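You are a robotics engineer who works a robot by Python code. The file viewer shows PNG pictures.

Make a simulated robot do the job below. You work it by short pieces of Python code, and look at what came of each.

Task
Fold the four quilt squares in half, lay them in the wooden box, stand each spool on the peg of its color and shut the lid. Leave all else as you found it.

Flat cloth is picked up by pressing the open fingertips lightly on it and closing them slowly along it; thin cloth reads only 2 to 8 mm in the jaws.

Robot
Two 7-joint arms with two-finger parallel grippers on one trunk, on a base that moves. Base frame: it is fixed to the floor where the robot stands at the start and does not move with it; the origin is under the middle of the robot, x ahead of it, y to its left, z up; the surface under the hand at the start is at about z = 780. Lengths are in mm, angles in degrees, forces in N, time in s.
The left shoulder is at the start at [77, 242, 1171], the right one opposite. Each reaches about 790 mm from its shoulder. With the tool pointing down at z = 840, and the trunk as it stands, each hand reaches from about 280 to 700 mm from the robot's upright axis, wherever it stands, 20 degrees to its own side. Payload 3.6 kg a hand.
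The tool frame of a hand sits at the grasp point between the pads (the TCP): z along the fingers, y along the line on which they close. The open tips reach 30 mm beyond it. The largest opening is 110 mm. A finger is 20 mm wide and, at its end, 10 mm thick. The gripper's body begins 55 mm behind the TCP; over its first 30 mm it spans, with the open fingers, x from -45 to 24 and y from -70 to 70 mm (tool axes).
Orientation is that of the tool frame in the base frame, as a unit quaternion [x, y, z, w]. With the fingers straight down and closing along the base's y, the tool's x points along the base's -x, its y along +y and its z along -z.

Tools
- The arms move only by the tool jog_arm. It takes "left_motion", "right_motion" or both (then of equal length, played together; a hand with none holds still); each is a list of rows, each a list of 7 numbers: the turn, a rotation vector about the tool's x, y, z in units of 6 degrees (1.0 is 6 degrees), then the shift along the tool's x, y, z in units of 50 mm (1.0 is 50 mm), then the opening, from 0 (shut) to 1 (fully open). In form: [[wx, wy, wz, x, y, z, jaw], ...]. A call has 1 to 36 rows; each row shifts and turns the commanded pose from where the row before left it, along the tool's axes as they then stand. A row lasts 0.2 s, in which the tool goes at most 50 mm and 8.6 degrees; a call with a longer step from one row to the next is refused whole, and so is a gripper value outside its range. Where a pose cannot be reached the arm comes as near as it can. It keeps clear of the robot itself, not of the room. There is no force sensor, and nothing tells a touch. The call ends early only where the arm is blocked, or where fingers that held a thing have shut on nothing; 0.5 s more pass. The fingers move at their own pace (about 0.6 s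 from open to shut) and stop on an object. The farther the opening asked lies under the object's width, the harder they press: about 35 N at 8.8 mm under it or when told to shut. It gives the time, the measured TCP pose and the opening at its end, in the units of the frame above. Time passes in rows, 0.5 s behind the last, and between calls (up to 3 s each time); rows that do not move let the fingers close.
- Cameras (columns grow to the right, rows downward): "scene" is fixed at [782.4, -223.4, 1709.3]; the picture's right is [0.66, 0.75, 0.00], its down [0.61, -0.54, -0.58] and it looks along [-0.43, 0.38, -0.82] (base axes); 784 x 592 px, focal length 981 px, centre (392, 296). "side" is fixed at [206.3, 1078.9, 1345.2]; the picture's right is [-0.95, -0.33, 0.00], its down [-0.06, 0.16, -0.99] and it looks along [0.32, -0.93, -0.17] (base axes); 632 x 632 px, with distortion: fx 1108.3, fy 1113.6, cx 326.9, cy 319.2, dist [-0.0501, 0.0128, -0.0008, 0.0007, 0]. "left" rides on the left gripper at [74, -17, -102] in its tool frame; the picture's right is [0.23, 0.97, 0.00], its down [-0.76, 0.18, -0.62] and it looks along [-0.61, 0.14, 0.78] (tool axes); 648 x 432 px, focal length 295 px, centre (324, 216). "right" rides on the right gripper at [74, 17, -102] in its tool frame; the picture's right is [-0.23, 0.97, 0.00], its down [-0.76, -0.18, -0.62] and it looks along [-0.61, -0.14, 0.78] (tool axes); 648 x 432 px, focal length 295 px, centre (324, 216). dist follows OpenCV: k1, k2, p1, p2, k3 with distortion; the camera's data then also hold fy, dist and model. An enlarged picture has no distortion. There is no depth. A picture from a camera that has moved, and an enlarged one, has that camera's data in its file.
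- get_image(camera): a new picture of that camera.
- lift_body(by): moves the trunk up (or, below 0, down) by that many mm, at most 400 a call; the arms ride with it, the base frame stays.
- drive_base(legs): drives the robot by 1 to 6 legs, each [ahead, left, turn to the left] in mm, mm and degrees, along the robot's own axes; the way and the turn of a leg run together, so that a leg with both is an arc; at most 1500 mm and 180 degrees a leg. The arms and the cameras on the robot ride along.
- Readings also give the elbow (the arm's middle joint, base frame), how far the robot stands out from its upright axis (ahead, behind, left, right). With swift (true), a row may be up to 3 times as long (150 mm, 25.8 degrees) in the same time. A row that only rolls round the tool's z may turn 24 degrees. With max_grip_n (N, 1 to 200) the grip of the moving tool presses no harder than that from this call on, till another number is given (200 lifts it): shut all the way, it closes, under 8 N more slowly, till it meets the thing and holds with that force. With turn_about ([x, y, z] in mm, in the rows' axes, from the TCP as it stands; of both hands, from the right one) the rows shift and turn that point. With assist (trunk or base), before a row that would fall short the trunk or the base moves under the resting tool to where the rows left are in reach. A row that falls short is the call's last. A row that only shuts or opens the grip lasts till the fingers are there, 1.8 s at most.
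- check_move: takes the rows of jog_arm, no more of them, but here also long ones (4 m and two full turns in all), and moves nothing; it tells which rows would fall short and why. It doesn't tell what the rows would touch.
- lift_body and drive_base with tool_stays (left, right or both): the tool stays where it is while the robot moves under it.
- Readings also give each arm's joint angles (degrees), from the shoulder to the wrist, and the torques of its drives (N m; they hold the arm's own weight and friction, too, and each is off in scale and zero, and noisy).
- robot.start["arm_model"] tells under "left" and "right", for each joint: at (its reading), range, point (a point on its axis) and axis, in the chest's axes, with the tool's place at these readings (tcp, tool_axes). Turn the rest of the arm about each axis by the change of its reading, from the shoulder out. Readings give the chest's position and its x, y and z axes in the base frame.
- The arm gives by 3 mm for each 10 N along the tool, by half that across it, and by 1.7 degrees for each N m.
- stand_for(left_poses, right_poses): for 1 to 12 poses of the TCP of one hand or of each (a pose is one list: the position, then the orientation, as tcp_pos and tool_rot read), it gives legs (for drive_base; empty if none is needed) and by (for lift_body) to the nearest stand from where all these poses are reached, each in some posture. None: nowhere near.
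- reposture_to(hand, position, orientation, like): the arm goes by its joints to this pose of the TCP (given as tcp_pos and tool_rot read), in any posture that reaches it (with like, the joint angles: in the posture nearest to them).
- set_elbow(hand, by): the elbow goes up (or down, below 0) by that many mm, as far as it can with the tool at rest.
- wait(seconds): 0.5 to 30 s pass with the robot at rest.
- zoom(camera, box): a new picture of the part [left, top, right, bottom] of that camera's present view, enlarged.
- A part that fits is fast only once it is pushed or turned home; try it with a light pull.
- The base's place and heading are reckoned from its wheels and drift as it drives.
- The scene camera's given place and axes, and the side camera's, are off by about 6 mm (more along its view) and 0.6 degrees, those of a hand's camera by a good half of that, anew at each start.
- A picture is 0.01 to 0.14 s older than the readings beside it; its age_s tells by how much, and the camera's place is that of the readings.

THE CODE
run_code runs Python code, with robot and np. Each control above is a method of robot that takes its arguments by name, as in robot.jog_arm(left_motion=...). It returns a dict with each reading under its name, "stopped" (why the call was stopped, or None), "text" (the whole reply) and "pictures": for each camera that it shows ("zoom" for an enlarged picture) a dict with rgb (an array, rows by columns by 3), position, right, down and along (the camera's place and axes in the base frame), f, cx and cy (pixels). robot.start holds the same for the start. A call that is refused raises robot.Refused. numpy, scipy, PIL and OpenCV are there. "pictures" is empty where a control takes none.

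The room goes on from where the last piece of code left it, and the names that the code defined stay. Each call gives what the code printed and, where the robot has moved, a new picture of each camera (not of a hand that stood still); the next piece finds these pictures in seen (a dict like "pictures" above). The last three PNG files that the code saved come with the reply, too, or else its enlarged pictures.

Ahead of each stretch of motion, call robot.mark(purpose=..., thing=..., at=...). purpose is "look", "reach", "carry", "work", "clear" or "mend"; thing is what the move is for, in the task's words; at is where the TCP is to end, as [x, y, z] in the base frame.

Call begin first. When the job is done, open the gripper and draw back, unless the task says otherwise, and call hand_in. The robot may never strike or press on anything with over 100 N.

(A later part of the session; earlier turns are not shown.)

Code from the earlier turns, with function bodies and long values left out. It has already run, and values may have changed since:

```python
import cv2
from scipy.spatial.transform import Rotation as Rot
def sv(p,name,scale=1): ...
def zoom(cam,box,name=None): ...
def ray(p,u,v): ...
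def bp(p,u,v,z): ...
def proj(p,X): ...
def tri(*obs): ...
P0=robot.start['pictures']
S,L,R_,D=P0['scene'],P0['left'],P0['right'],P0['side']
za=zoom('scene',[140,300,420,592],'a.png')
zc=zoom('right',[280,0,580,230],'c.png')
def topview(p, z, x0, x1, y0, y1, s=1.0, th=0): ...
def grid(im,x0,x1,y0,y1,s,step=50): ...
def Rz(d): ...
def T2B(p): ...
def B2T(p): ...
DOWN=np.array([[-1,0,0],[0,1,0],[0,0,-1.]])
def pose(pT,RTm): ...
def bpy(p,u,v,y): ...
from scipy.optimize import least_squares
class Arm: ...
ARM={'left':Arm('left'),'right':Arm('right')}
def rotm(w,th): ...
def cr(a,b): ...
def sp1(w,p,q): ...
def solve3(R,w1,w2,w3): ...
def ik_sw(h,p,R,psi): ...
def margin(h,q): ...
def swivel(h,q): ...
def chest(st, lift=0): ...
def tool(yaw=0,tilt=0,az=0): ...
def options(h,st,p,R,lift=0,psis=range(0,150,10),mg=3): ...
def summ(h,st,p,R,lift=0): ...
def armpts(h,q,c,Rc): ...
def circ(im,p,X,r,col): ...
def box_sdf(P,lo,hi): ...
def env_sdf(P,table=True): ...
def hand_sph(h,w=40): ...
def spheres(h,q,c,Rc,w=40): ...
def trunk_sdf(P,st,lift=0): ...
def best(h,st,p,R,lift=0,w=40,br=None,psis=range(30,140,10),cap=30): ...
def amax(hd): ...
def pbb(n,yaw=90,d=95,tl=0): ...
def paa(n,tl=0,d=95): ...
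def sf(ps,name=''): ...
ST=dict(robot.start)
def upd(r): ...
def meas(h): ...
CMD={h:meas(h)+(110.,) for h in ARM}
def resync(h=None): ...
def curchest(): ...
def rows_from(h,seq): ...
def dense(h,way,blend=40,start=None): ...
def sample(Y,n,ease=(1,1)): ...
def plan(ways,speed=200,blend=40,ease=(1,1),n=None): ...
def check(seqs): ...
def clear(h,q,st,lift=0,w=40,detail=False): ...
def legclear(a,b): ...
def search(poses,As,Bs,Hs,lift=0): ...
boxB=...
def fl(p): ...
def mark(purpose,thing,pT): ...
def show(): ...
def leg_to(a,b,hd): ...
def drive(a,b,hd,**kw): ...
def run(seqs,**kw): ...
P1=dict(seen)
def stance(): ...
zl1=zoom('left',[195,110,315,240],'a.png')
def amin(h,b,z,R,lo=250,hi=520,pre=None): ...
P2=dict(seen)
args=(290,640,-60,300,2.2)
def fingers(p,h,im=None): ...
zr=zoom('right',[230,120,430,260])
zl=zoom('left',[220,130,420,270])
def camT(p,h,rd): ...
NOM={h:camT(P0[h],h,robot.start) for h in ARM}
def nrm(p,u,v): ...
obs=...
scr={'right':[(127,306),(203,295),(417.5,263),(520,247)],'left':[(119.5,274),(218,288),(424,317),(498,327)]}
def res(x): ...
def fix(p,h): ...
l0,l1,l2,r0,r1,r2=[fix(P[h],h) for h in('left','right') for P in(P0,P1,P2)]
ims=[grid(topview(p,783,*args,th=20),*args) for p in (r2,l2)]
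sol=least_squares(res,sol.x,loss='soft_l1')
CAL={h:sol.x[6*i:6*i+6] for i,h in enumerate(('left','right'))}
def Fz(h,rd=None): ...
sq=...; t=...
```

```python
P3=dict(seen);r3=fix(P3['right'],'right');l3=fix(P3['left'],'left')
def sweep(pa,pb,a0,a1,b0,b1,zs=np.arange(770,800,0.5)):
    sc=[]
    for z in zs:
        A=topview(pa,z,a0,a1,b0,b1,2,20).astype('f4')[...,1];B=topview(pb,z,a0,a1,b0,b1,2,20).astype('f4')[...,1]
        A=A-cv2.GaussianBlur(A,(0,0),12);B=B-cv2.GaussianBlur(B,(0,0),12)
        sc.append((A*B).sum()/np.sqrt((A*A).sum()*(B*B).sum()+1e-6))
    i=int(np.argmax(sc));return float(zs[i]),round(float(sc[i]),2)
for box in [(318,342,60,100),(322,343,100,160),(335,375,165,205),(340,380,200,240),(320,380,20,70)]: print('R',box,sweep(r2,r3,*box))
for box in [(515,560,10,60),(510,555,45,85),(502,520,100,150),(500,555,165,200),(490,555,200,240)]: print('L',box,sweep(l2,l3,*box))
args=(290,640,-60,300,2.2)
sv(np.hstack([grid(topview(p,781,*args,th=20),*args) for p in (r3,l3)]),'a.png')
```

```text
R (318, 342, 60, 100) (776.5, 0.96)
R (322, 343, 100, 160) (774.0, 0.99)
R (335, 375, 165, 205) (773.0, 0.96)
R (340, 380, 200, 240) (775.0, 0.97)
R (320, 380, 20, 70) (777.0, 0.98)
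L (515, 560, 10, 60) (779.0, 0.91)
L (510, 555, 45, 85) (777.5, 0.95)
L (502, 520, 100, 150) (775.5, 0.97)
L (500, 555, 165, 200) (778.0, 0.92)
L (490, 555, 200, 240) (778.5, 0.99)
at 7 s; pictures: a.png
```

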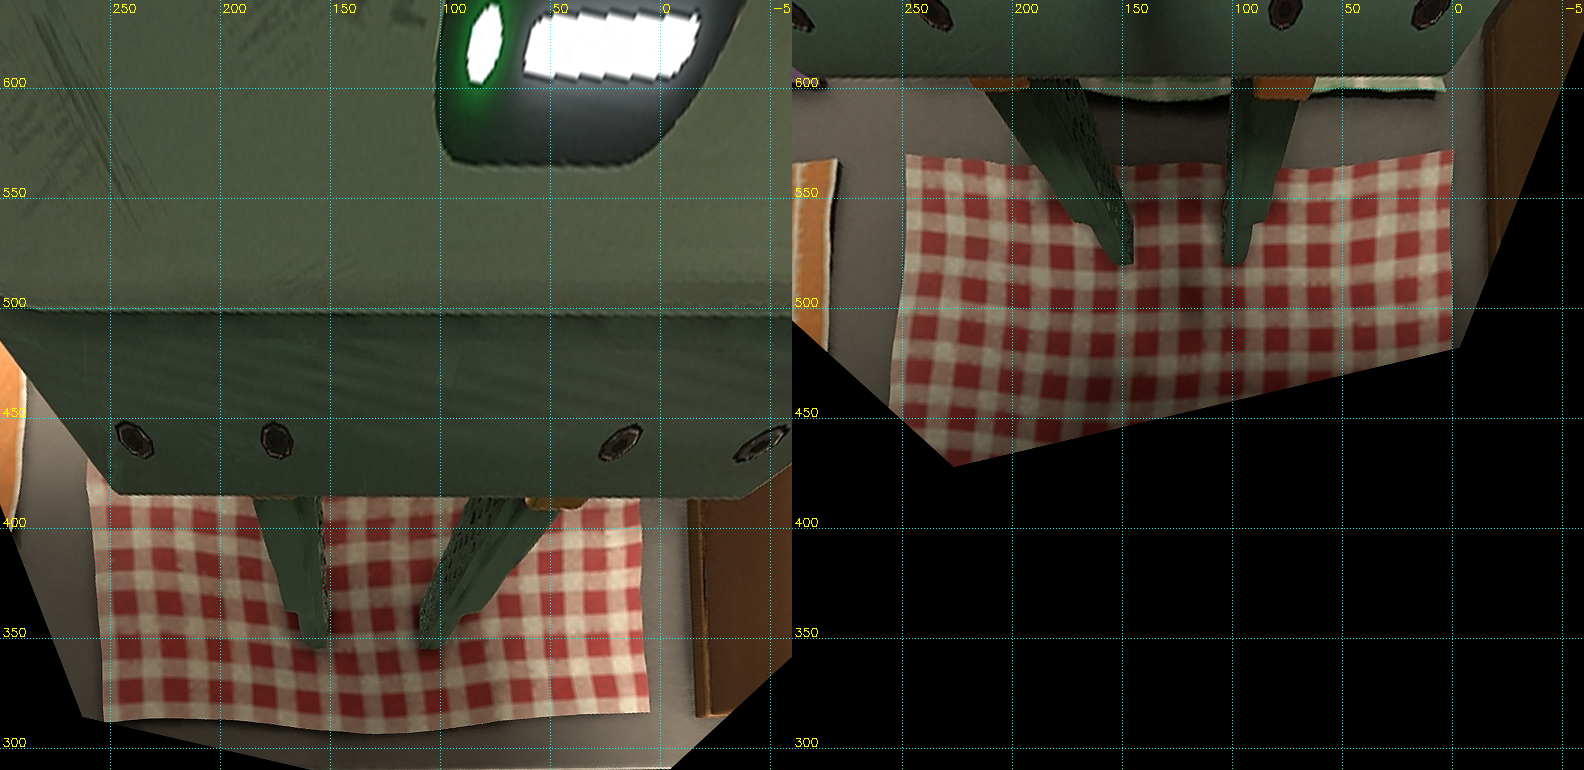

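```python
def force(h,tq_ref):
    J=Fz(h)[:4,:3];d=np.array(ST[h+'_joint torques'])[:4]-tq_ref[:4]
    return -np.linalg.solve(J.T@J+0.002*np.eye(3),J.T@d),d
def nudge(d,n=2,w=None,**kw):
    seqs={}
    for h,v in d.items():
        p,R,w0=CMD[h];w1=w0 if w is None else w
        seqs[h]=[(p+np.array(v,float)*(i+1)/n,R,w0+(w1-w0)*(i+1)/n) for i in range(n)]
    return run(seqs,**kw)
tq0={h:np.array(ST[h+'_joint torques']) for h in ARM}
mark('work','red quilt square',[530,125.5,807])
nudge({'left':[0,0.5,-4],'right':[0,0,-4.5]});show()
for h in ARM: print(h,force(h,tq0[h]))
```

```text
stance [ 85.6 134.8 -31.8] chest z 1174.2 t 7.7
left p [529.7 124.5 811.2] err [-0.3 -1.5  4.2] rot err [-0.1 -0.1 -0.1] w 40.0 q [  86.1   52.5 -109.4  120.4   90.2  -81.9  128.9] psi 101 tq [8.35, 1.69, 3.36, 1.88, -0.02, 0.2, 0.0]
right p [355.2 131.5 809.4] err [0.2 0.5 2.9] rot err [ 0.2 -0.3  0. ] w 38.2 q [  85.3  -20.3 -114.2   96.3 -131.1   86.3 -115.1] psi 103 tq [7.78, -0.82, 3.29, 1.92, 0.21, 0.13, -0.06]
left (array([ 0.8, -3.1,  6. ]), array([-2.6,  0.8, -2.7, -0.5]))
right (array([2.3, 1.8, 5.4]), array([-1.5,  1.1, -2.1,  0.2]))
at 8 s; pictures: scene, right, side
```

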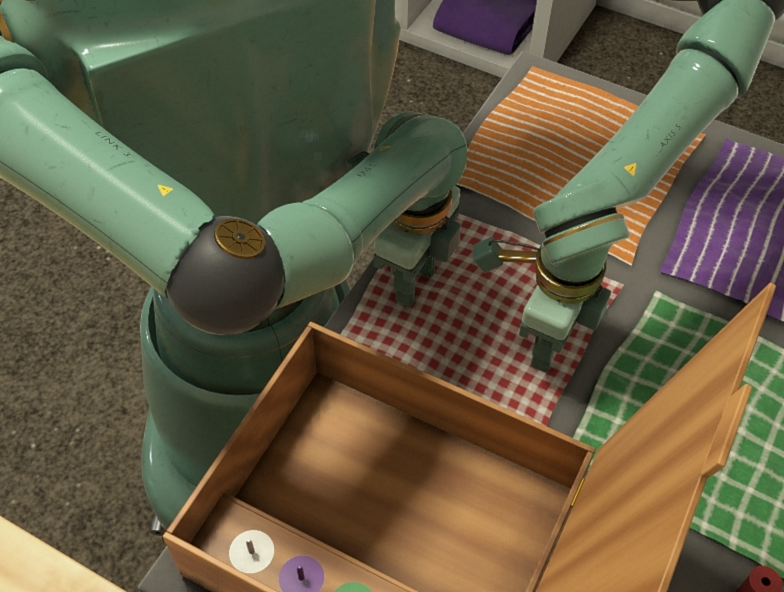

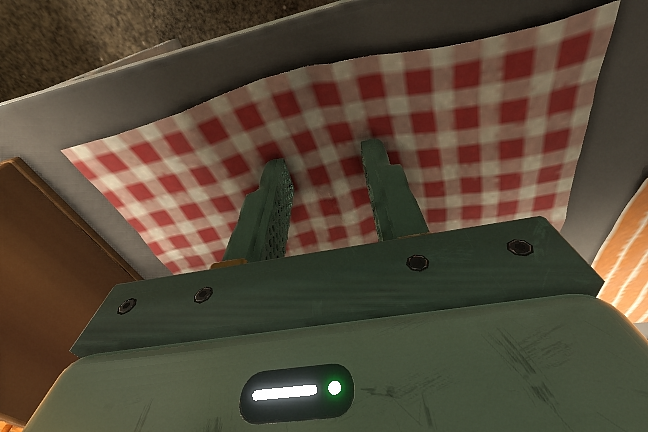

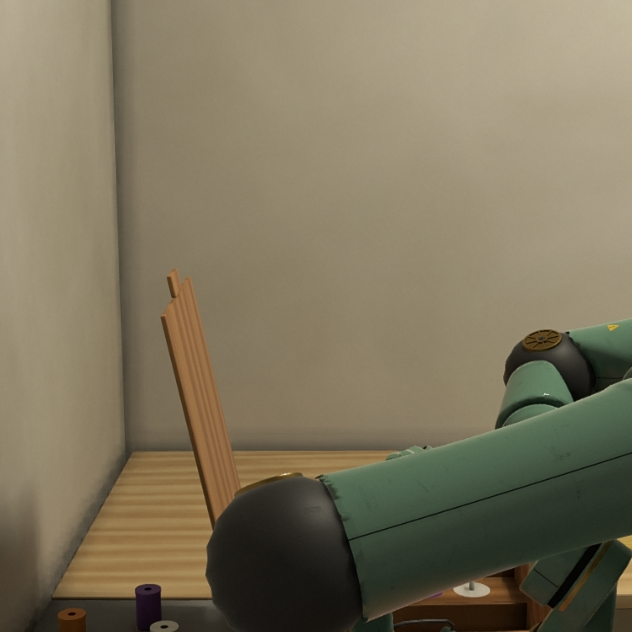

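```python
mark('work','red quilt square',[530,125.5,811])
def pinch(dz={'left':0,'right':0},n=9):
    seqs={}
    for h,d in dz.items():
        p,R,w0=CMD[h];p=p+[0,0,d]
        seqs[h]=[(p,R,w0*(1-(i+1)/n)) for i in range(n)]+[(p,R,0)]
    return run(seqs)
pinch({'left':1.7,'right':0.4});show()
```

```text
stance [ 85.7 134.9 -31.8] chest z 1174.1 t 15.9
left p [529.3 125.  811.2] err [-0.7 -1.   2.5] rot err [-0.1  0.  -0.2] w 1.8 q [  86.1   52.6 -109.4  120.5   90.2  -81.9  128.8] psi 101 tq [9.91, 1.39, 4.28, 1.92, -0.19, 0.14, 0.1]
right p [355.1 131.7 809.3] err [0.1 0.7 2.4] rot err [-0.  -0.2  0.1] w 1.8 q [  85.4  -20.5 -114.2   96.1 -130.8   86.3 -115.3] psi 103 tq [8.74, -0.75, 3.62, 0.93, -0.2, -0.13, -0.01]
at 16 s; pictures: scene, right, left, side
```

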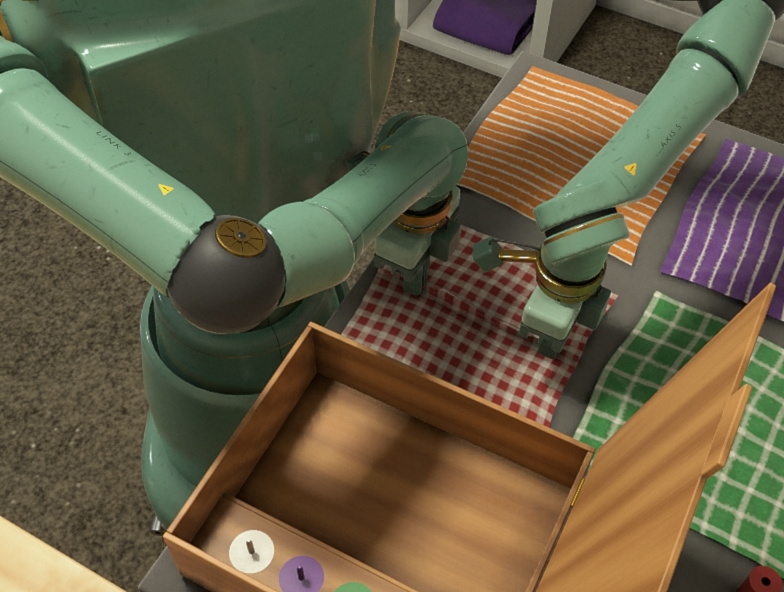

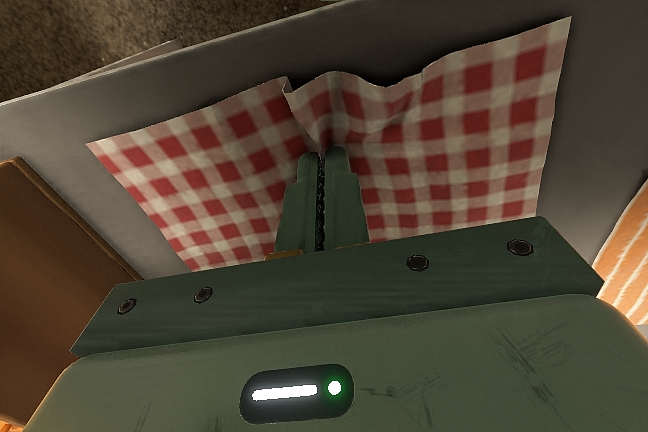

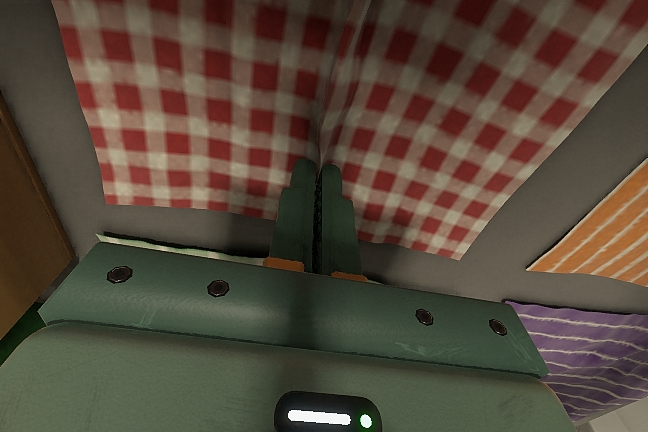

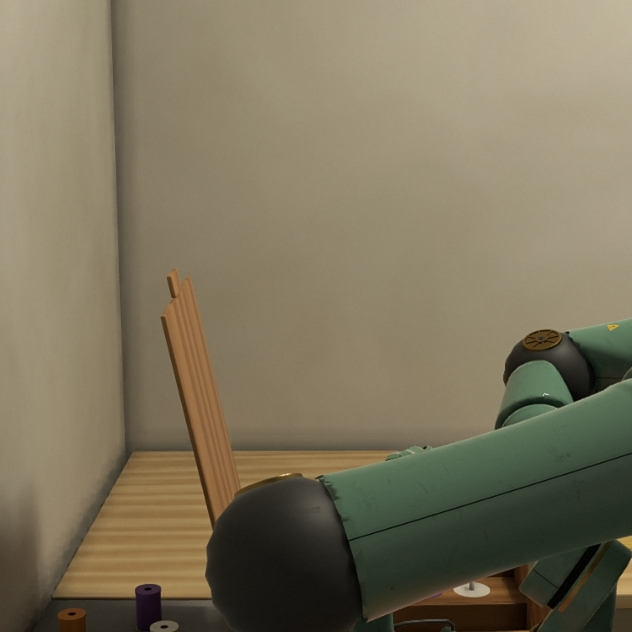

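```python
r4=fix(seen['right'],'right');l4=fix(seen['left'],'left')
print('R corners',B2T(bp(r4,86,144,780)),B2T(bp(r4,571,16,780)),B2T(bp(r4,538,214,780)))
print('L corners',B2T(bp(l4,105,204,782)),B2T(bp(l4,460,259,782)))
pL,pR=CMD['left'][0].copy(),CMD['right'][0].copy()
ways={'left':[(pL+[0,0,6],tool(),0),(pL+[28,0,60],tool(),0),(pL+[42,0,120],tool(),0),(pL+[42,0,160],tool(),0)],
      'right':[(pR+[0,0,6],tool(),0),(pR+[28,0,60],tool(),0),(pR+[42,0,120],tool(),0),(pR+[42,0,160],tool(),0)]}
sq=plan(ways,speed=110,blend=20)
t=check(sq);print(len(sq['left']),t)
if t.startswith('every'):
    mark('work','red quilt square',pL+[42,0,160]);r=run(sq);show()
    zs=zoom('scene',[350,130,650,400],'a.png')
```

```text
R corners [316.2  20.4 780. ] [312.8 236.6 780. ] [412.6 245.  780. ]
L corners [572.2  14.4 782. ] [567.5 230.1 782. ]
9 every row is in reach
stance [ 86.4 134.9 -31.8] chest z 1174.1 t 18.1
left p [572.  125.4 969.4] err [-0.  -0.6  0.7] rot err [ 0.1 -0.  -0.2] w 1.8 q [ 108.5   58.1 -103.3  122.5  121.9  -99.8  126.1] psi 97 tq [12.72, 0.07, 6.96, -0.33, -0.5, -0.22, -0.01]
right p [397.1 130.3 967.2] err [ 0.1 -0.7  0.3] rot err [ 0.2 -0.2  0. ] w 1.8 q [ 104.2  -19.2  -95.4   96.6 -116.5   98.8 -126.7] psi 107 tq [9.62, 0.81, 5.56, 0.07, 0.33, 0.06, -0.03]
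at 18 s; pictures: scene, right, left, side, a.png
```

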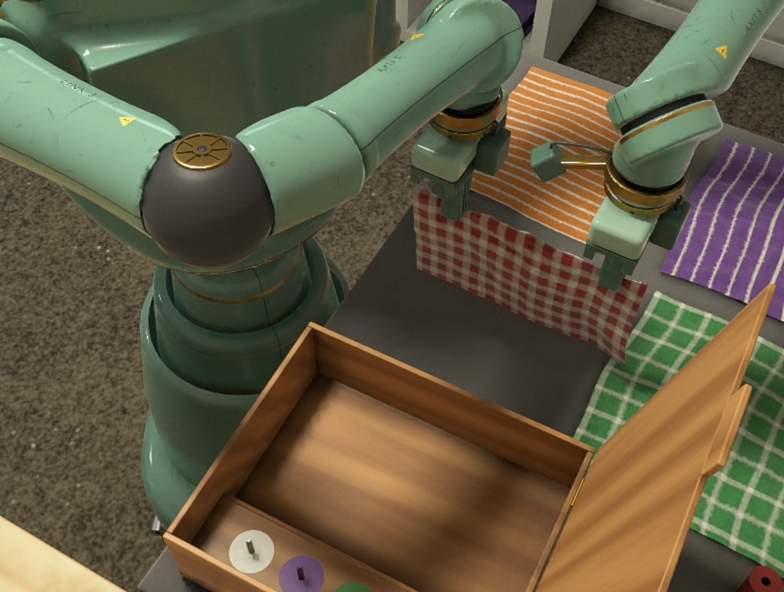

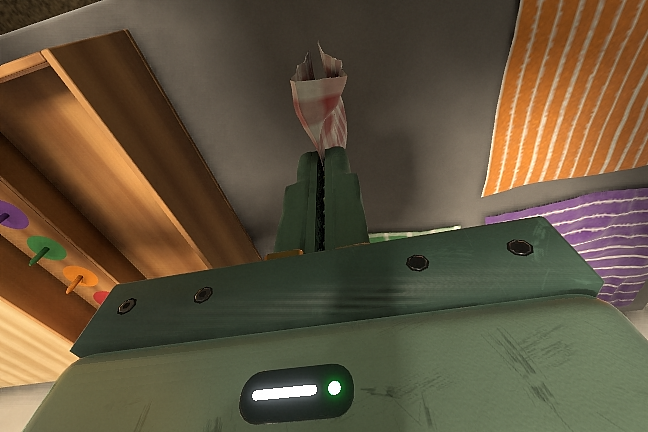

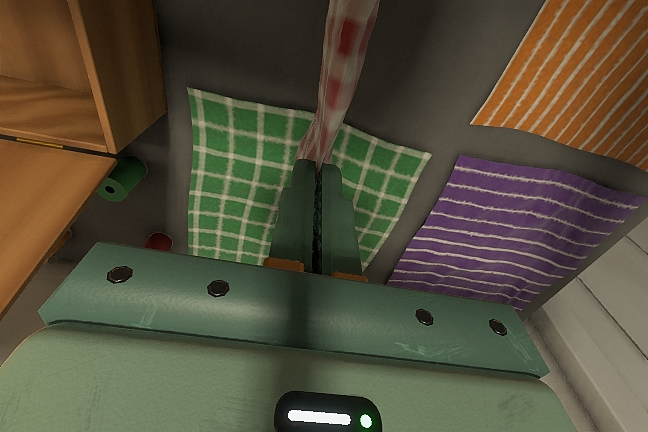

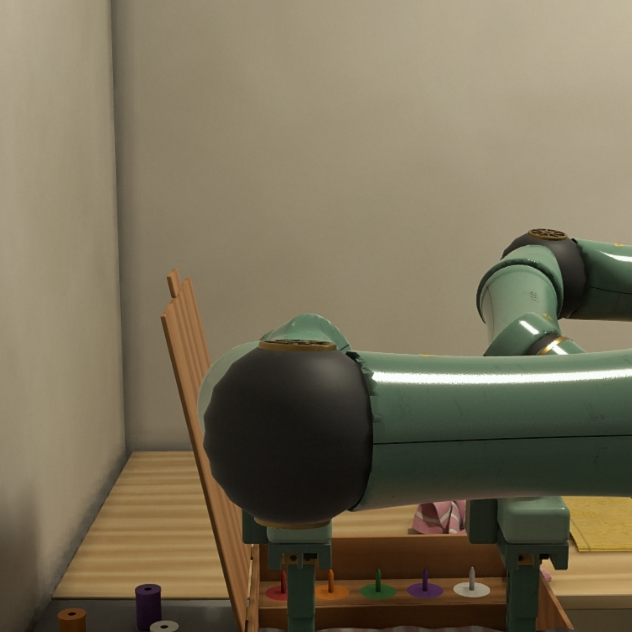

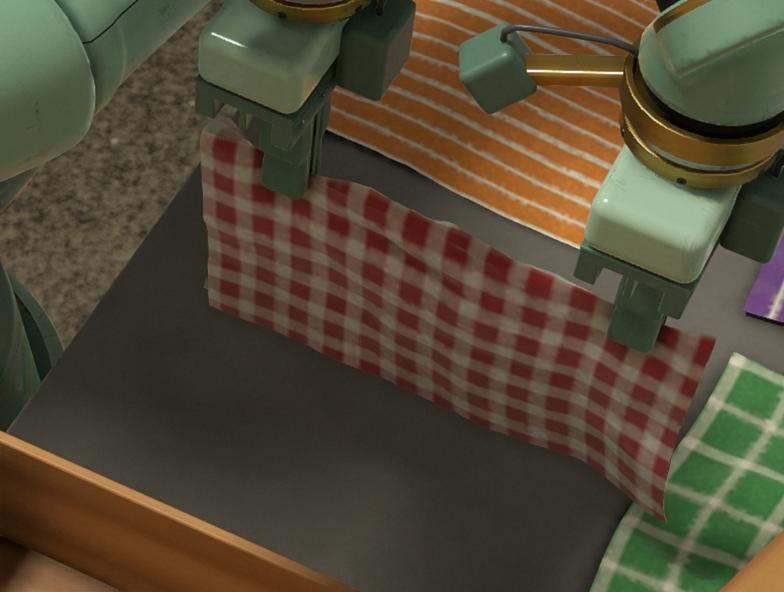

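```python
r5=fix(seen['right'],'right');l5=fix(seen['left'],'left')
def onvert(p,u,v,xy):
    o,d=ray(p,u,v);t=(np.array(xy[:2])-o[:2])@d[:2]/(d[:2]@d[:2]);return o+t*d
X=bp(za,459,57,872);print('inner NL rim',B2T(X),'floor',onvert(za,466,150,X))
X=bp(za,157,476,872);print('outer NR rim',B2T(X),'table',onvert(za,193,562,X))
print('R: NL outer bottom',B2T(bp(r5,129,29,779)),'rim',onvert(r5,42,48,bp(r5,129,29,779)),B2T(onvert(r5,42,48,bp(r5,129,29,779))))
print('L: FL outer bottom',B2T(bp(l5,166,112,781)),'rim',B2T(onvert(l5,110,153,bp(l5,166,112,781))))
a2=(280,680,-320,20,2.2)
sv(np.hstack([grid(topview(p,872,*a2,th=20),*a2) for p in (r5,l5)]),'a.png')
sv(np.hstack([grid(topview(p,872,*a2,th=20),*a2) for p in (r0,l1)]),'b.png')
sv(np.hstack([grid(topview(S,z,*a2,th=20),*a2) for z in (872,788)]),'c.png')
```

```text
inner NL rim [325.6 -30.2 872. ] floor [315.1  81.2 781.1]
outer NR rim [ 322.5 -282.5  872. ] table [ 399.2 -158.   766.3]
R: NL outer bottom [317.6 -20.4 779. ] rim [304.3  89.1 876.2] [316.4 -20.3 876.2]
L: FL outer bottom [626.9 -16.4 781. ] rim [624.6 -18.8 873.9]
at 18 s; pictures: a.png, b.png, c.png
```

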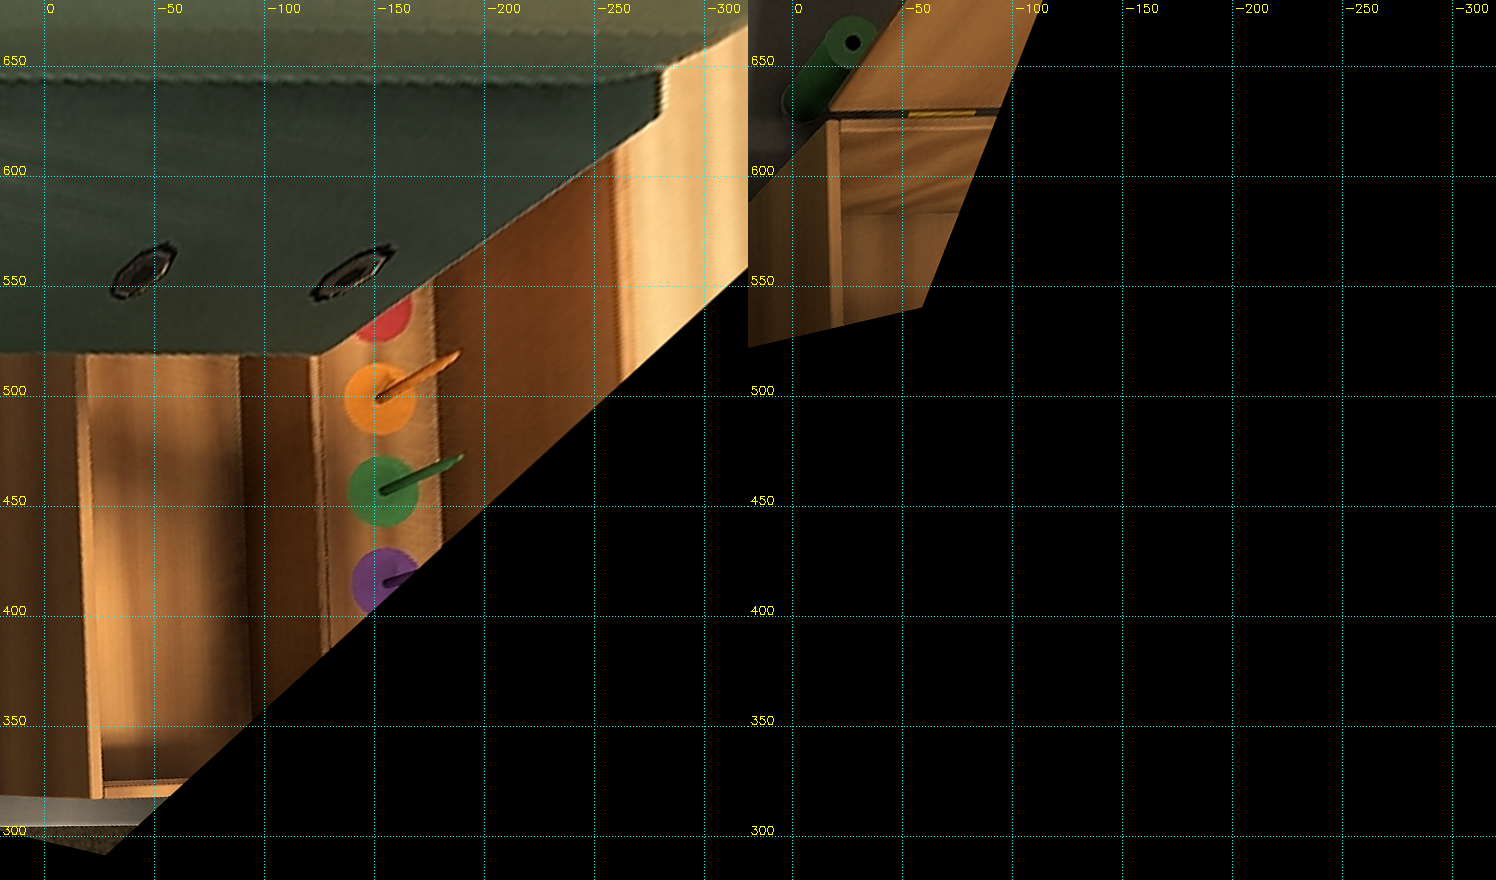

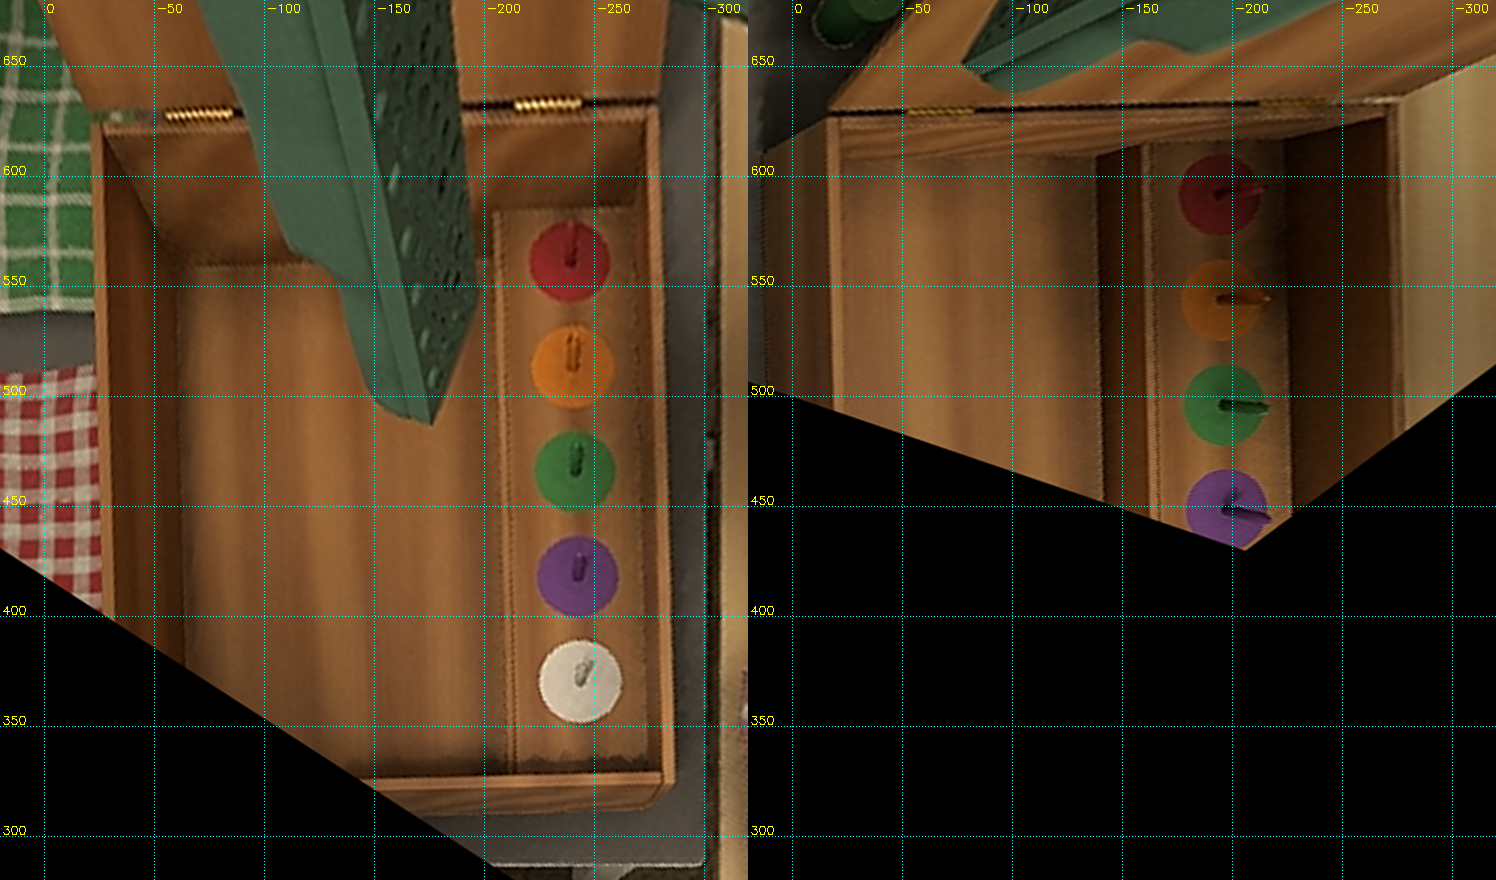

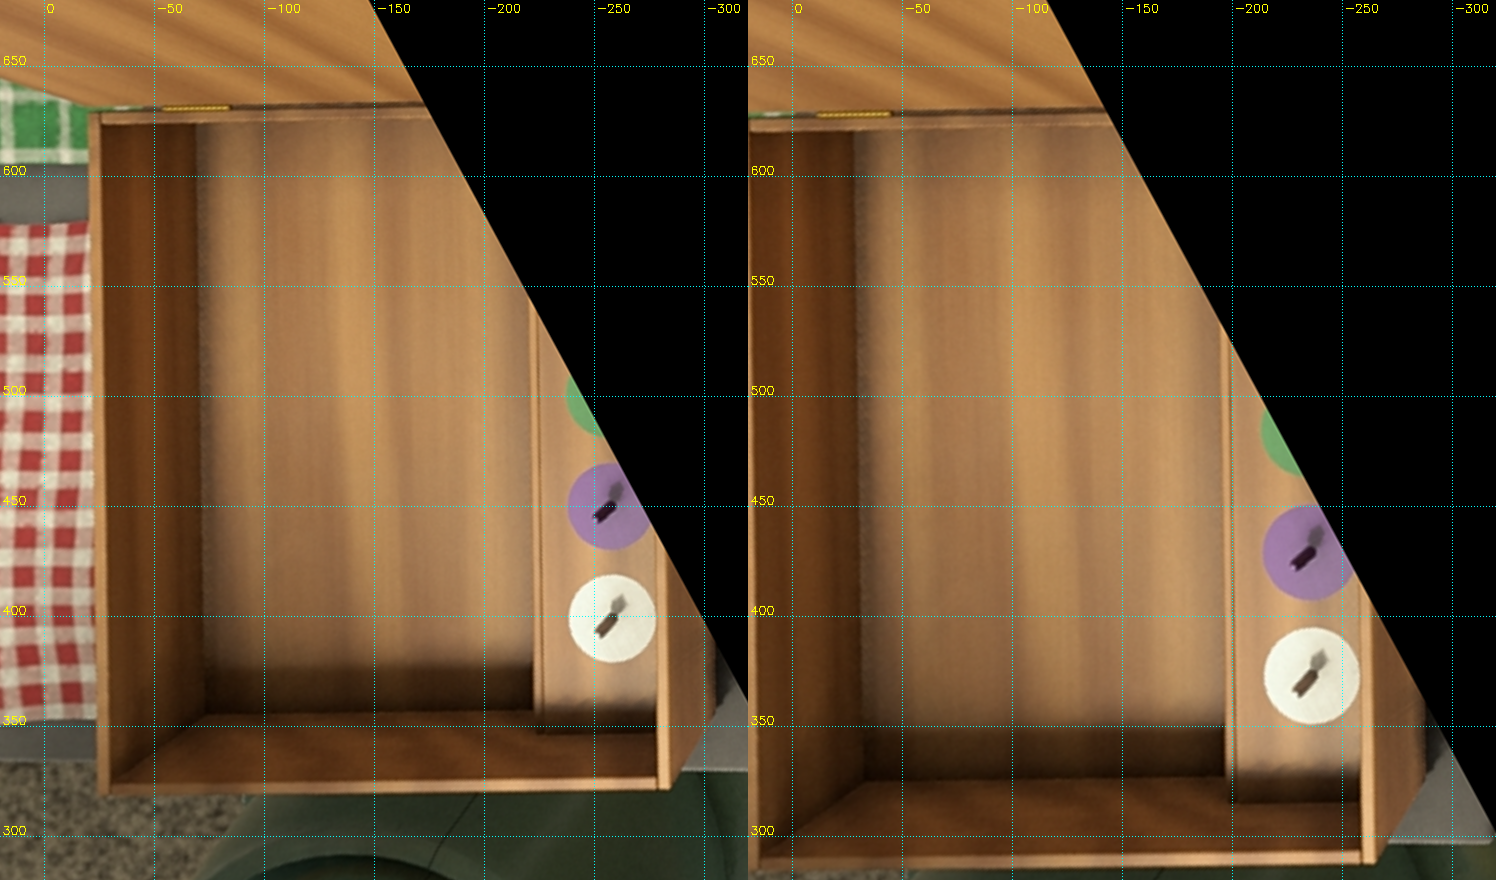

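```python
def tipway(a,b,z,tilt=0,w=0,base=None):
    R=tool(0,tilt,-90)
    if base is not None: R=R@DOWN.T@base
    return (np.array([a,b,z])-30*R[:,2],R,w)
def layways(aL,aR,floor,Lh,b0,b1,tilt,hend=9,baseL=None,baseR=None,db={'left':0,'right':0},dz={'left':0,'right':0}):
    ways={}
    for h,a,base in (('left',aL,baseL),('right',aR,baseR)):
        f=floor+dz[h];o=db[h];D_=b1-b0
        ways[h]=[tipway(a,b0+o,f+Lh+14,0,0,base),tipway(a,b0+o+0.06*D_,f+Lh,0,0,base),tipway(a,b0+o+0.22*D_,f+Lh-12,0,0,base),tipway(a,b0+o+0.45*D_,f+Lh*0.68,tilt*.3,0,base),tipway(a,b0+o+0.75*D_,f+Lh*0.35,tilt*.7,0,base),tipway(a,b1+o,f+hend,tilt,0,base)]
    return ways
aL,aR=561,386
db={'left':1,'right':0};dz={'left':1,'right':-1}
lw=layways(aL,aR,786,107,-37,-152,8,db=db,dz=dz)
carry={'left':[([572,90,1022],tool(),0),([567,-20,1030],tool(),0),([aL,-38,1000],tool(),0),lw['left'][0]],
       'right':[([397,95,1020],tool(),0),([392,-20,1028],tool(),0),([aR,-39,998],tool(),0),lw['right'][0]]}
s1=plan(carry,speed=130,blend=25,ease=(1,1))
save=dict(CMD)
for h in ARM: CMD[h]=s1[h][-1]
s2=plan({h:w[1:] for h,w in lw.items()},speed=75,blend=8,ease=(0,1))
CMD.update(save)
sq={h:s1[h]+s2[h] for h in ARM}
rel={h:[tipway(a,-165+db[h],797+dz[h],8,26),tipway(a,-170+db[h],830+dz[h],5,26)] for h,a in (('left',aL),('right',aR))}
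print(len(sq['left']),check({h:sq[h]+rel[h] for h in ARM}))
def pathclear(seqs,psi=100,w=None):
    st=stance();c,Rc=curchest();out={}
    for h,s in seqs.items():
        worst={}
        for i,(p,R,ww) in enumerate(s):
            ps=psi[h] if isinstance(psi,dict) else psi
            qs=[q for q in ik_sw(h,Rc.T@(np.array(p)-c),Rc.T@R,ps)]
            if not qs: worst['noIK']=(0,i);continue
            d=clear(h,qs[0],st,c[2]-1174.3,int(round(ww/5)*5),True)
            for k,v in d.items():
                if k not in worst or v<worst[k][0]: worst[k]=(round(v),i)
        out[h]=worst
    return out
print(pathclear({h:sq[h]+rel[h] for h in ARM}))
```

```text
24 every row is in reach
{'left': {'lid': (28, 23), 'box': (10, 24), 'wall': (214, 10), 'wood': (93, 24), 'table': (92, 23), 'trunk': (174, 24)}, 'right': {'lid': (201, 23), 'box': (9, 24), 'wall': (439, 0), 'wood': (92, 24), 'table': (90, 23), 'trunk': (17, 0)}}
at 18 s; pictures: scene, side
```

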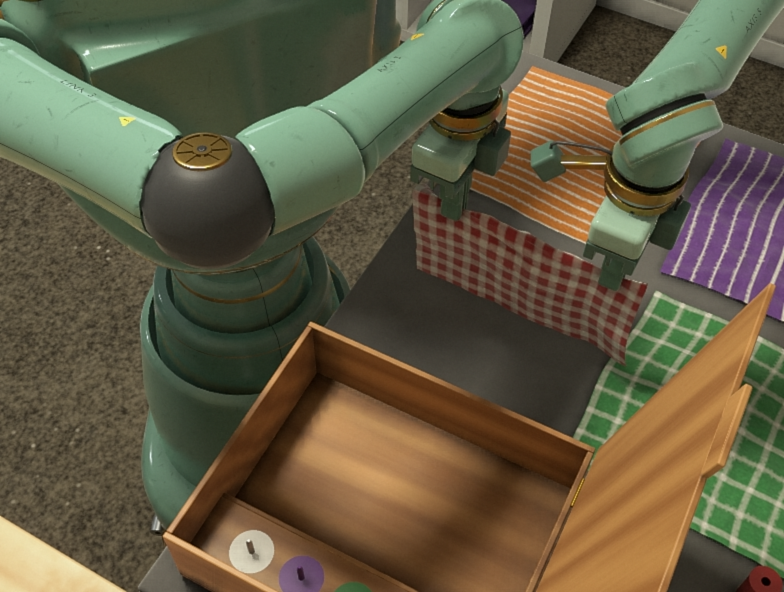

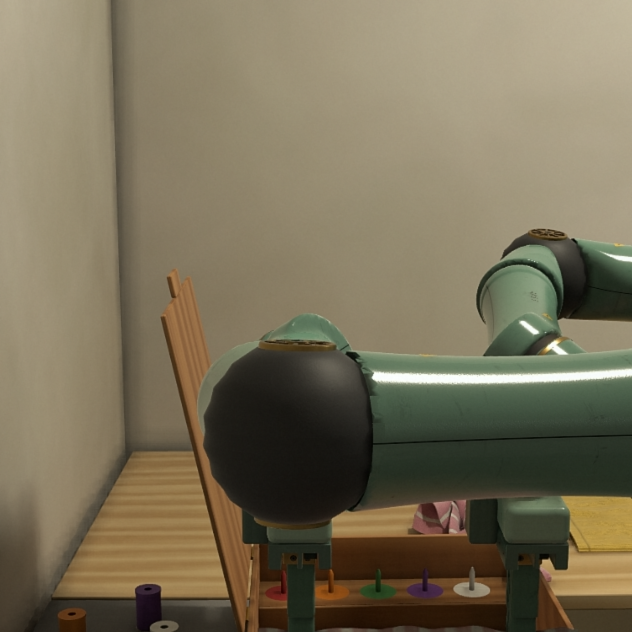

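```python
def chain(parts):
    """parts: list of (ways,kwargs); returns joined seqs"""
    save=dict(CMD);out={}
    for ways,kw in parts:
        s=plan(ways,**kw)
        for h in s: out.setdefault(h,[]).extend(s[h]);CMD[h]=s[h][-1]
    CMD.update(save);return out
carry={'left':[([572,90,1025],tool(),0),([567,-50,1035],tool(),0),([aL,-54,990],tool(),0),lw['left'][0]],
       'right':[([397,95,1023],tool(),0),([392,-50,1033],tool(),0),([aR,-55,988],tool(),0),lw['right'][0]]}
sq=chain([(carry,dict(speed=130,blend=22,ease=(1,1))),({h:w[1:] for h,w in lw.items()},dict(speed=75,blend=8,ease=(0,1)))])
t=check(sq);print(len(sq['left']),t)
if t.startswith('every'):
    mark('carry','red quilt square',sq['left'][-1][0]);r=run(sq);show()
```

```text
26 every row is in reach
stance [ 86.1 134.4 -31.8] chest z 1174.9 t 24.6
left p [ 560.7 -155.4  826.1] err [-0.3 -0.3  0.4] rot err [-0.2  0.  -0. ] w 1.8 q [  87.    -6.3 -104.1   44.   118.9  -96.3  112.9] psi 102 tq [19.16, -0.37, 4.66, -0.72, -0.5, -0.24, 0.01]
right p [ 386.4 -155.9  824.1] err [0.4 0.3 0.4] rot err [-0.2  0.1  0.1] w 1.8 q [  88.6   30.1 -107.5  107.7 -122.7   77.7 -154.2] psi 101 tq [13.34, 0.39, 5.02, 2.19, 0.25, 0.12, 0.01]
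at 25 s; pictures: scene, right, left, side
```

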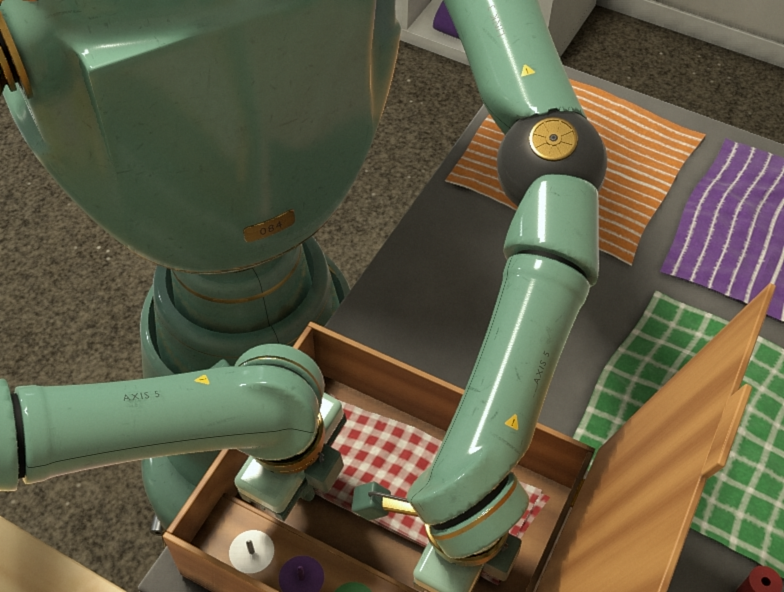

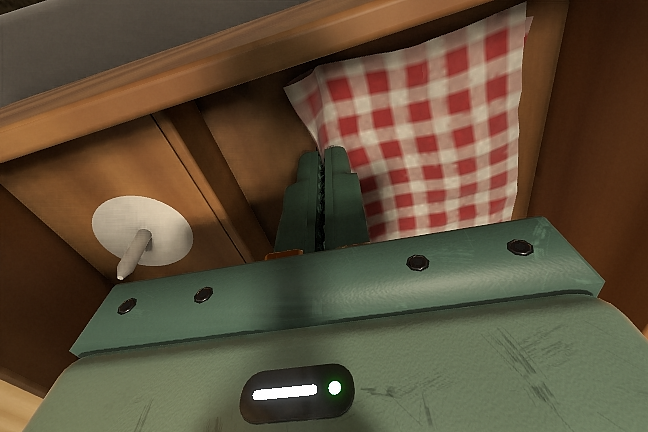

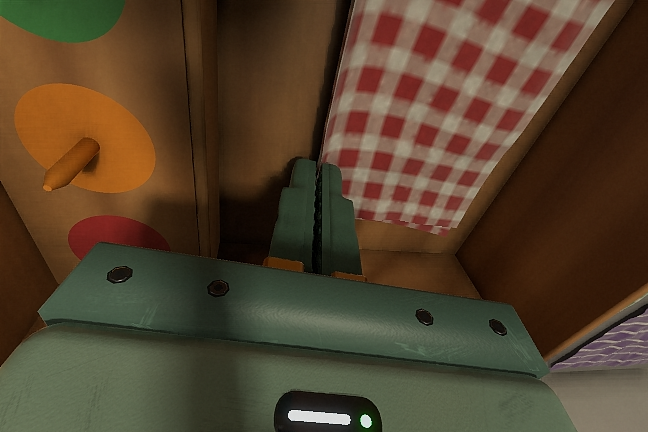

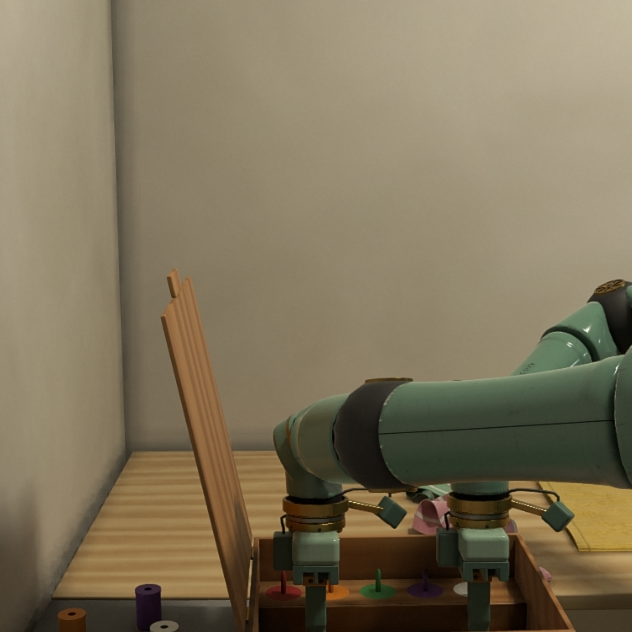

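```python
def clear(h,q,st,lift=0,w=40,detail=False):
    c,Rc=chest(st,lift);P,r,n=spheres(h,q,c,Rc,w)
    d=env_sdf(P);out={k:(v-r).min() for k,v in d.items() if k!='table'}
    out['table']=(d['table']-r)[r>10].min()
    out['trunk']=(trunk_sdf(P[:-5],st,lift)-r[:-5]).min()-25
    return out if detail else min(out.values())
def search(poses,As,Bs,Hs,lift=0,psis=(90,100),thr=5):
    res=[]
    for hd in Hs:
        for a in As:
            if a>amax(hd): continue
            for b in Bs:
                if legclear(a,b)<15: continue
                sc=99
                for h,p,R in poses:
                    s_=best(h,(a,b,hd),p,R,lift,psis=psis);sc=min(sc,s_[0])
                    if sc<thr:break
                if sc>=thr: res.append((round(sc),a,b,hd))
    return sorted(res,reverse=True)
def up(ps,dz): return [(h,np.array(p)+[0,0,dz],R) for h,p,R in ps]
po=paa('orange',0,90)
res_=search(po+up(po,200),range(0,140,20),range(100,400,20),range(-20,31,5))
s0=stance()
print(sorted([r for r in res_ if r[0]>=15],key=lambda r:np.hypot(r[1]-100,r[2]-100)+4*abs(r[3]+30))[:12])
print(search(boxB,range(40,180,20),range(0,220,20),range(-45,-9,5))[:30])
```

```text
[(16, 100, 100, 30), (21, 100, 120, 30), (18, 80, 100, 30), (17, 100, 140, 25), (16, 80, 160, 20), (19, 80, 140, 25), (16, 60, 120, 25), (15, 120, 140, 25), (23, 80, 120, 30), (18, 120, 120, 30), (18, 60, 160, 20), (22, 60, 140, 25)]
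[(20, 140, 160, -35), (20, 140, 140, -30), (20, 140, 140, -35), (20, 140, 120, -35), (20, 120, 160, -35), (20, 120, 140, -30), (20, 120, 140, -35), (20, 120, 140, -40), (20, 120, 120, -30), (20, 120, 120, -35), (20, 120, 120, -40), (20, 120, 100, -25), (20, 120, 100, -30), (20, 120, 100, -35), (20, 100, 140, -35), (20, 100, 120, -30), (20, 100, 120, -35), (20, 100, 120, -40), (20, 100, 100, -25), (20, 100, 100, -30), (20, 100, 100, -35), (20, 100, 100, -40), (20, 100, 80, -25), (20, 100, 80, -30), (20, 100, 80, -35), (20, 100, 80, -40), (20, 100, 60, -20), (20, 100, 60, -25), (20, 100, 60, -30), (20, 80, 140, -35)]
at 25 s; pictures: none, as the robot has not moved
```

```python
def restance(pose_,s_from,s_to):
    p,R,w=pose_;dR=Rz(s_to[2]-s_from[2]);return (dR@(np.array(p,float)-[s_from[0],s_from[1],0])+[s_to[0],s_to[1],0],dR@R,w)
def drivepath(s0,s1,n=12):
    d=Rz(s0[2]).T@np.array([s1[0]-s0[0],s1[1]-s0[1],0]);th=np.radians(s1[2]-s0[2])
    def V(t): return np.eye(2) if abs(t)<1e-6 else np.array([[np.sin(t),-(1-np.cos(t))],[1-np.cos(t),np.sin(t)]])/t
    v=np.linalg.solve(V(th),d[:2]);out=[]
    for f in np.linspace(0,1,n):
        x=Rz(s0[2])@np.r_[V(th*f)@(v*f),0];out.append((s0[0]+x[0],s0[1]+x[1],s0[2]+np.degrees(th*f)))
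    return out
def driveclear(poses,s0,s1,psi=100):
    c,Rc=chest(s0);out={}
    for h,(p,R,w) in poses.items():
        q=ik_sw(h,Rc.T@(np.array(p)-c),Rc.T@R,psi)[0];ds=[clear(h,q,s,0,int(round(w/5)*5),True) for s in drivepath(s0,s1)]
        out[h]={k:round(min(d[k] for d in ds)) for k in ds[0]}
    out['legs']=round(min(legclear(s[0],s[1]) for s in drivepath(s0,s1)));out['edge']=round(min(amax(s[2])+20-s[0] for s in drivepath(s0,s1)))
    return out
S_OR=(70,165,20);s0=stance()
pre={'left':restance(([500,385,940],tool(),40),S_OR,s0),'right':restance(([330,385,940],tool(),40),S_OR,s0)}
print({h:v[0] for h,v in pre.items()},driveclear(pre,s0,S_OR))
rel={h:[tipway(a,-165+db[h],797+dz[h],8,26)] for h,a in (('left',aL),('right',aR))}
rise={h:[tipway(a,-170+db[h],815,7,26),tipway(a,-165+db[h],880,3,32),(np.array([a-10,-145,945]),tool(),40),pre[h]] for h,a in (('left',aL),('right',aR))}
sq=chain([(rel,dict(n=3,ease=(0,0))),(rise,dict(speed=190,blend=20,ease=(2,1)))])
t=check(sq);print(len(sq['left']),t,pathclear(sq))
if t.startswith('every'):
    mark('clear','red quilt square',sq['left'][-1][0]);r=run(sq);show()
```

```text
{'left': array([524.8, -67.6, 940. ]), 'right': array([419.7,  66. , 940. ])} {'left': {'lid': 62, 'box': 38, 'wall': 223, 'wood': 239, 'table': 214, 'trunk': 193}, 'right': {'lid': 161, 'box': 75, 'wall': 345, 'wood': 271, 'table': 214, 'trunk': 55}, 'legs': 159, 'edge': 84}
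16 every row is in reach {'left': {'lid': (28, 0), 'box': (10, 2), 'wall': (223, 15), 'wood': (93, 2), 'table': (93, 0), 'trunk': (139, 2)}, 'right': {'lid': (201, 0), 'box': (9, 2), 'wall': (409, 15), 'wood': (91, 2), 'table': (91, 0), 'trunk': (50, 13)}}
stance [ 86.2 134.7 -31.8] chest z 1174.5 t 28.2
left p [524.6 -67.4 939.9] err [-0.2  0.2 -0.1] rot err [-0.3  0.  -0.1] w 39.8 q [  95.5   21.8  -92.9   96.8  118.7 -103.9   87.6] psi 94 tq [16.03, 0.3, 7.74, 0.47, -0.2, 0.09, 0.09]
right p [419.7  66.4 940.9] err [-0.   0.3  0.9] rot err [ 0.  -0.2 -0.3] w 39.6 q [  95.1   -8.9  -94.2   99.  -128.   105.5  -85. ] psi 97 tq [11.53, 0.49, 6.18, 1.06, -0.06, -0.21, -0.01]
at 28 s; pictures: scene, right, left, side
```

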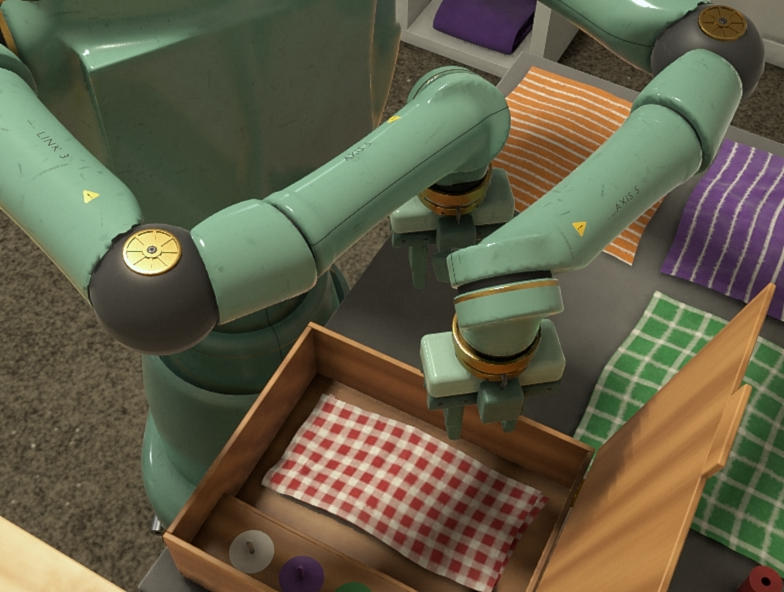

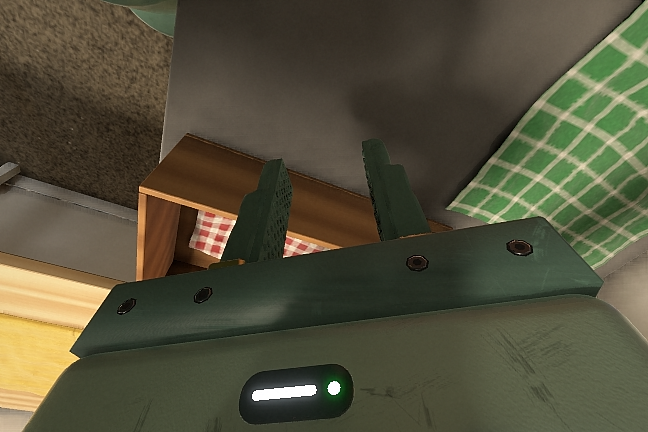

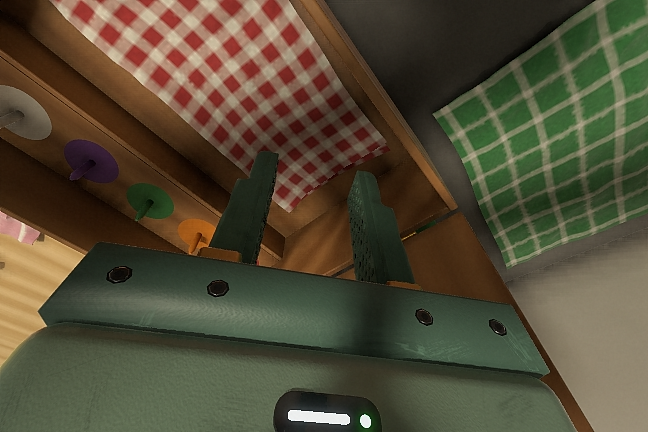

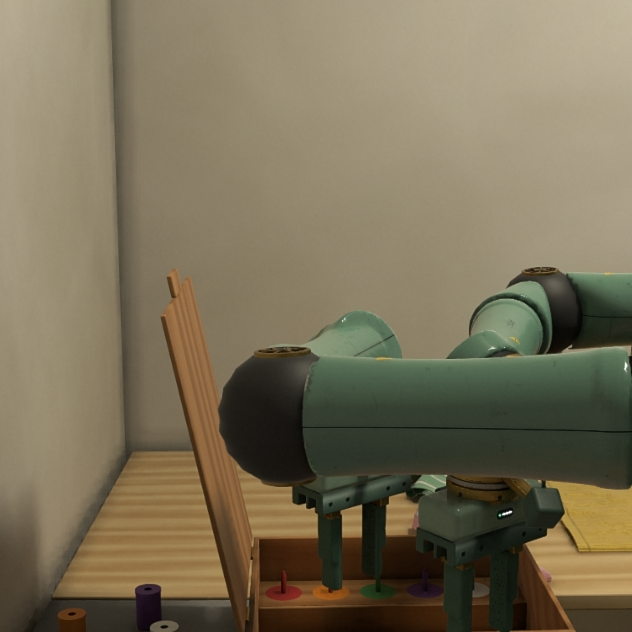

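```python
zs=zoom('scene',[240,370,580,592],'a.png');P5=dict(seen)
mark('reach','orange quilt square',[535,410,845])
drive(*S_OR);resync();show()
sq=plan({'left':[([537,410,845],tool(),40)],'right':[([357,410,845],tool(),40)]},speed=170)
t=check(sq);print(len(sq['left']),t)
if t.startswith('every'):
    r=run(sq);show()
    args=(290,640,230,590,2.2)
    sv(np.hstack([grid(topview(fix(r['pictures'][h],h),781,*args,th=20),*args) for h in ('right','left')]),'b.png')
```

```text
stance [ 70.6 164.3  18.1] chest z 1174.3 t 31.0
left p [508.  369.1 940. ] err [0. 0. 0.] rot err [0. 0. 0.] w 39.8 q [  95.6   21.7  -92.9   96.6  118.8 -103.9   87.8] psi 94 tq [16.95, -0.1, 7.43, 0.44, -0.06, -0.07, 0.06]
right p [337.1 375.1 941.2] err [0. 0. 0.] rot err [0. 0. 0.] w 39.6 q [  95.1   -8.8  -94.1   99.1 -128.   105.4  -85. ] psi 97 tq [11.58, 0.55, 6.18, 0.91, -0.02, -0.17, -0.02]
5 every row is in reach
stance [ 70.3 164.5  18.1] chest z 1174.3 t 32.8
left p [536.7 410.3 844.9] err [-0.3  0.3 -0.1] rot err [-0.1  0.   0.1] w 39.8 q [ 84.   21.5 -92.8  83.4 105.9 -95.9  74.5] psi 90 tq [17.85, 0.05, 6.86, 1.75, -0.12, 0.02, 0.05]
right p [356.4 410.3 845. ] err [-0.6  0.3 -0. ] rot err [-0.3  0.2 -0.1] w 39.6 q [  85.7  -14.3 -102.9   81.7 -130.    94.7  -91.8] psi 97 tq [12.68, -1.12, 5.58, 1.67, -0.02, -0.11, 0.0]
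Traceback (most recent call last):
  File "code34", line 9, in <module>
    sv(np.hstack([grid(topview(fix(r['pictures'][h],h),781,*args,th=20),*args) for h in ('right','left')]),'b.png')
                                   ~~~~~~~~~~~~~^^^
KeyError: 'right'
at 33 s; pictures: scene, right, left, side, a.png
```

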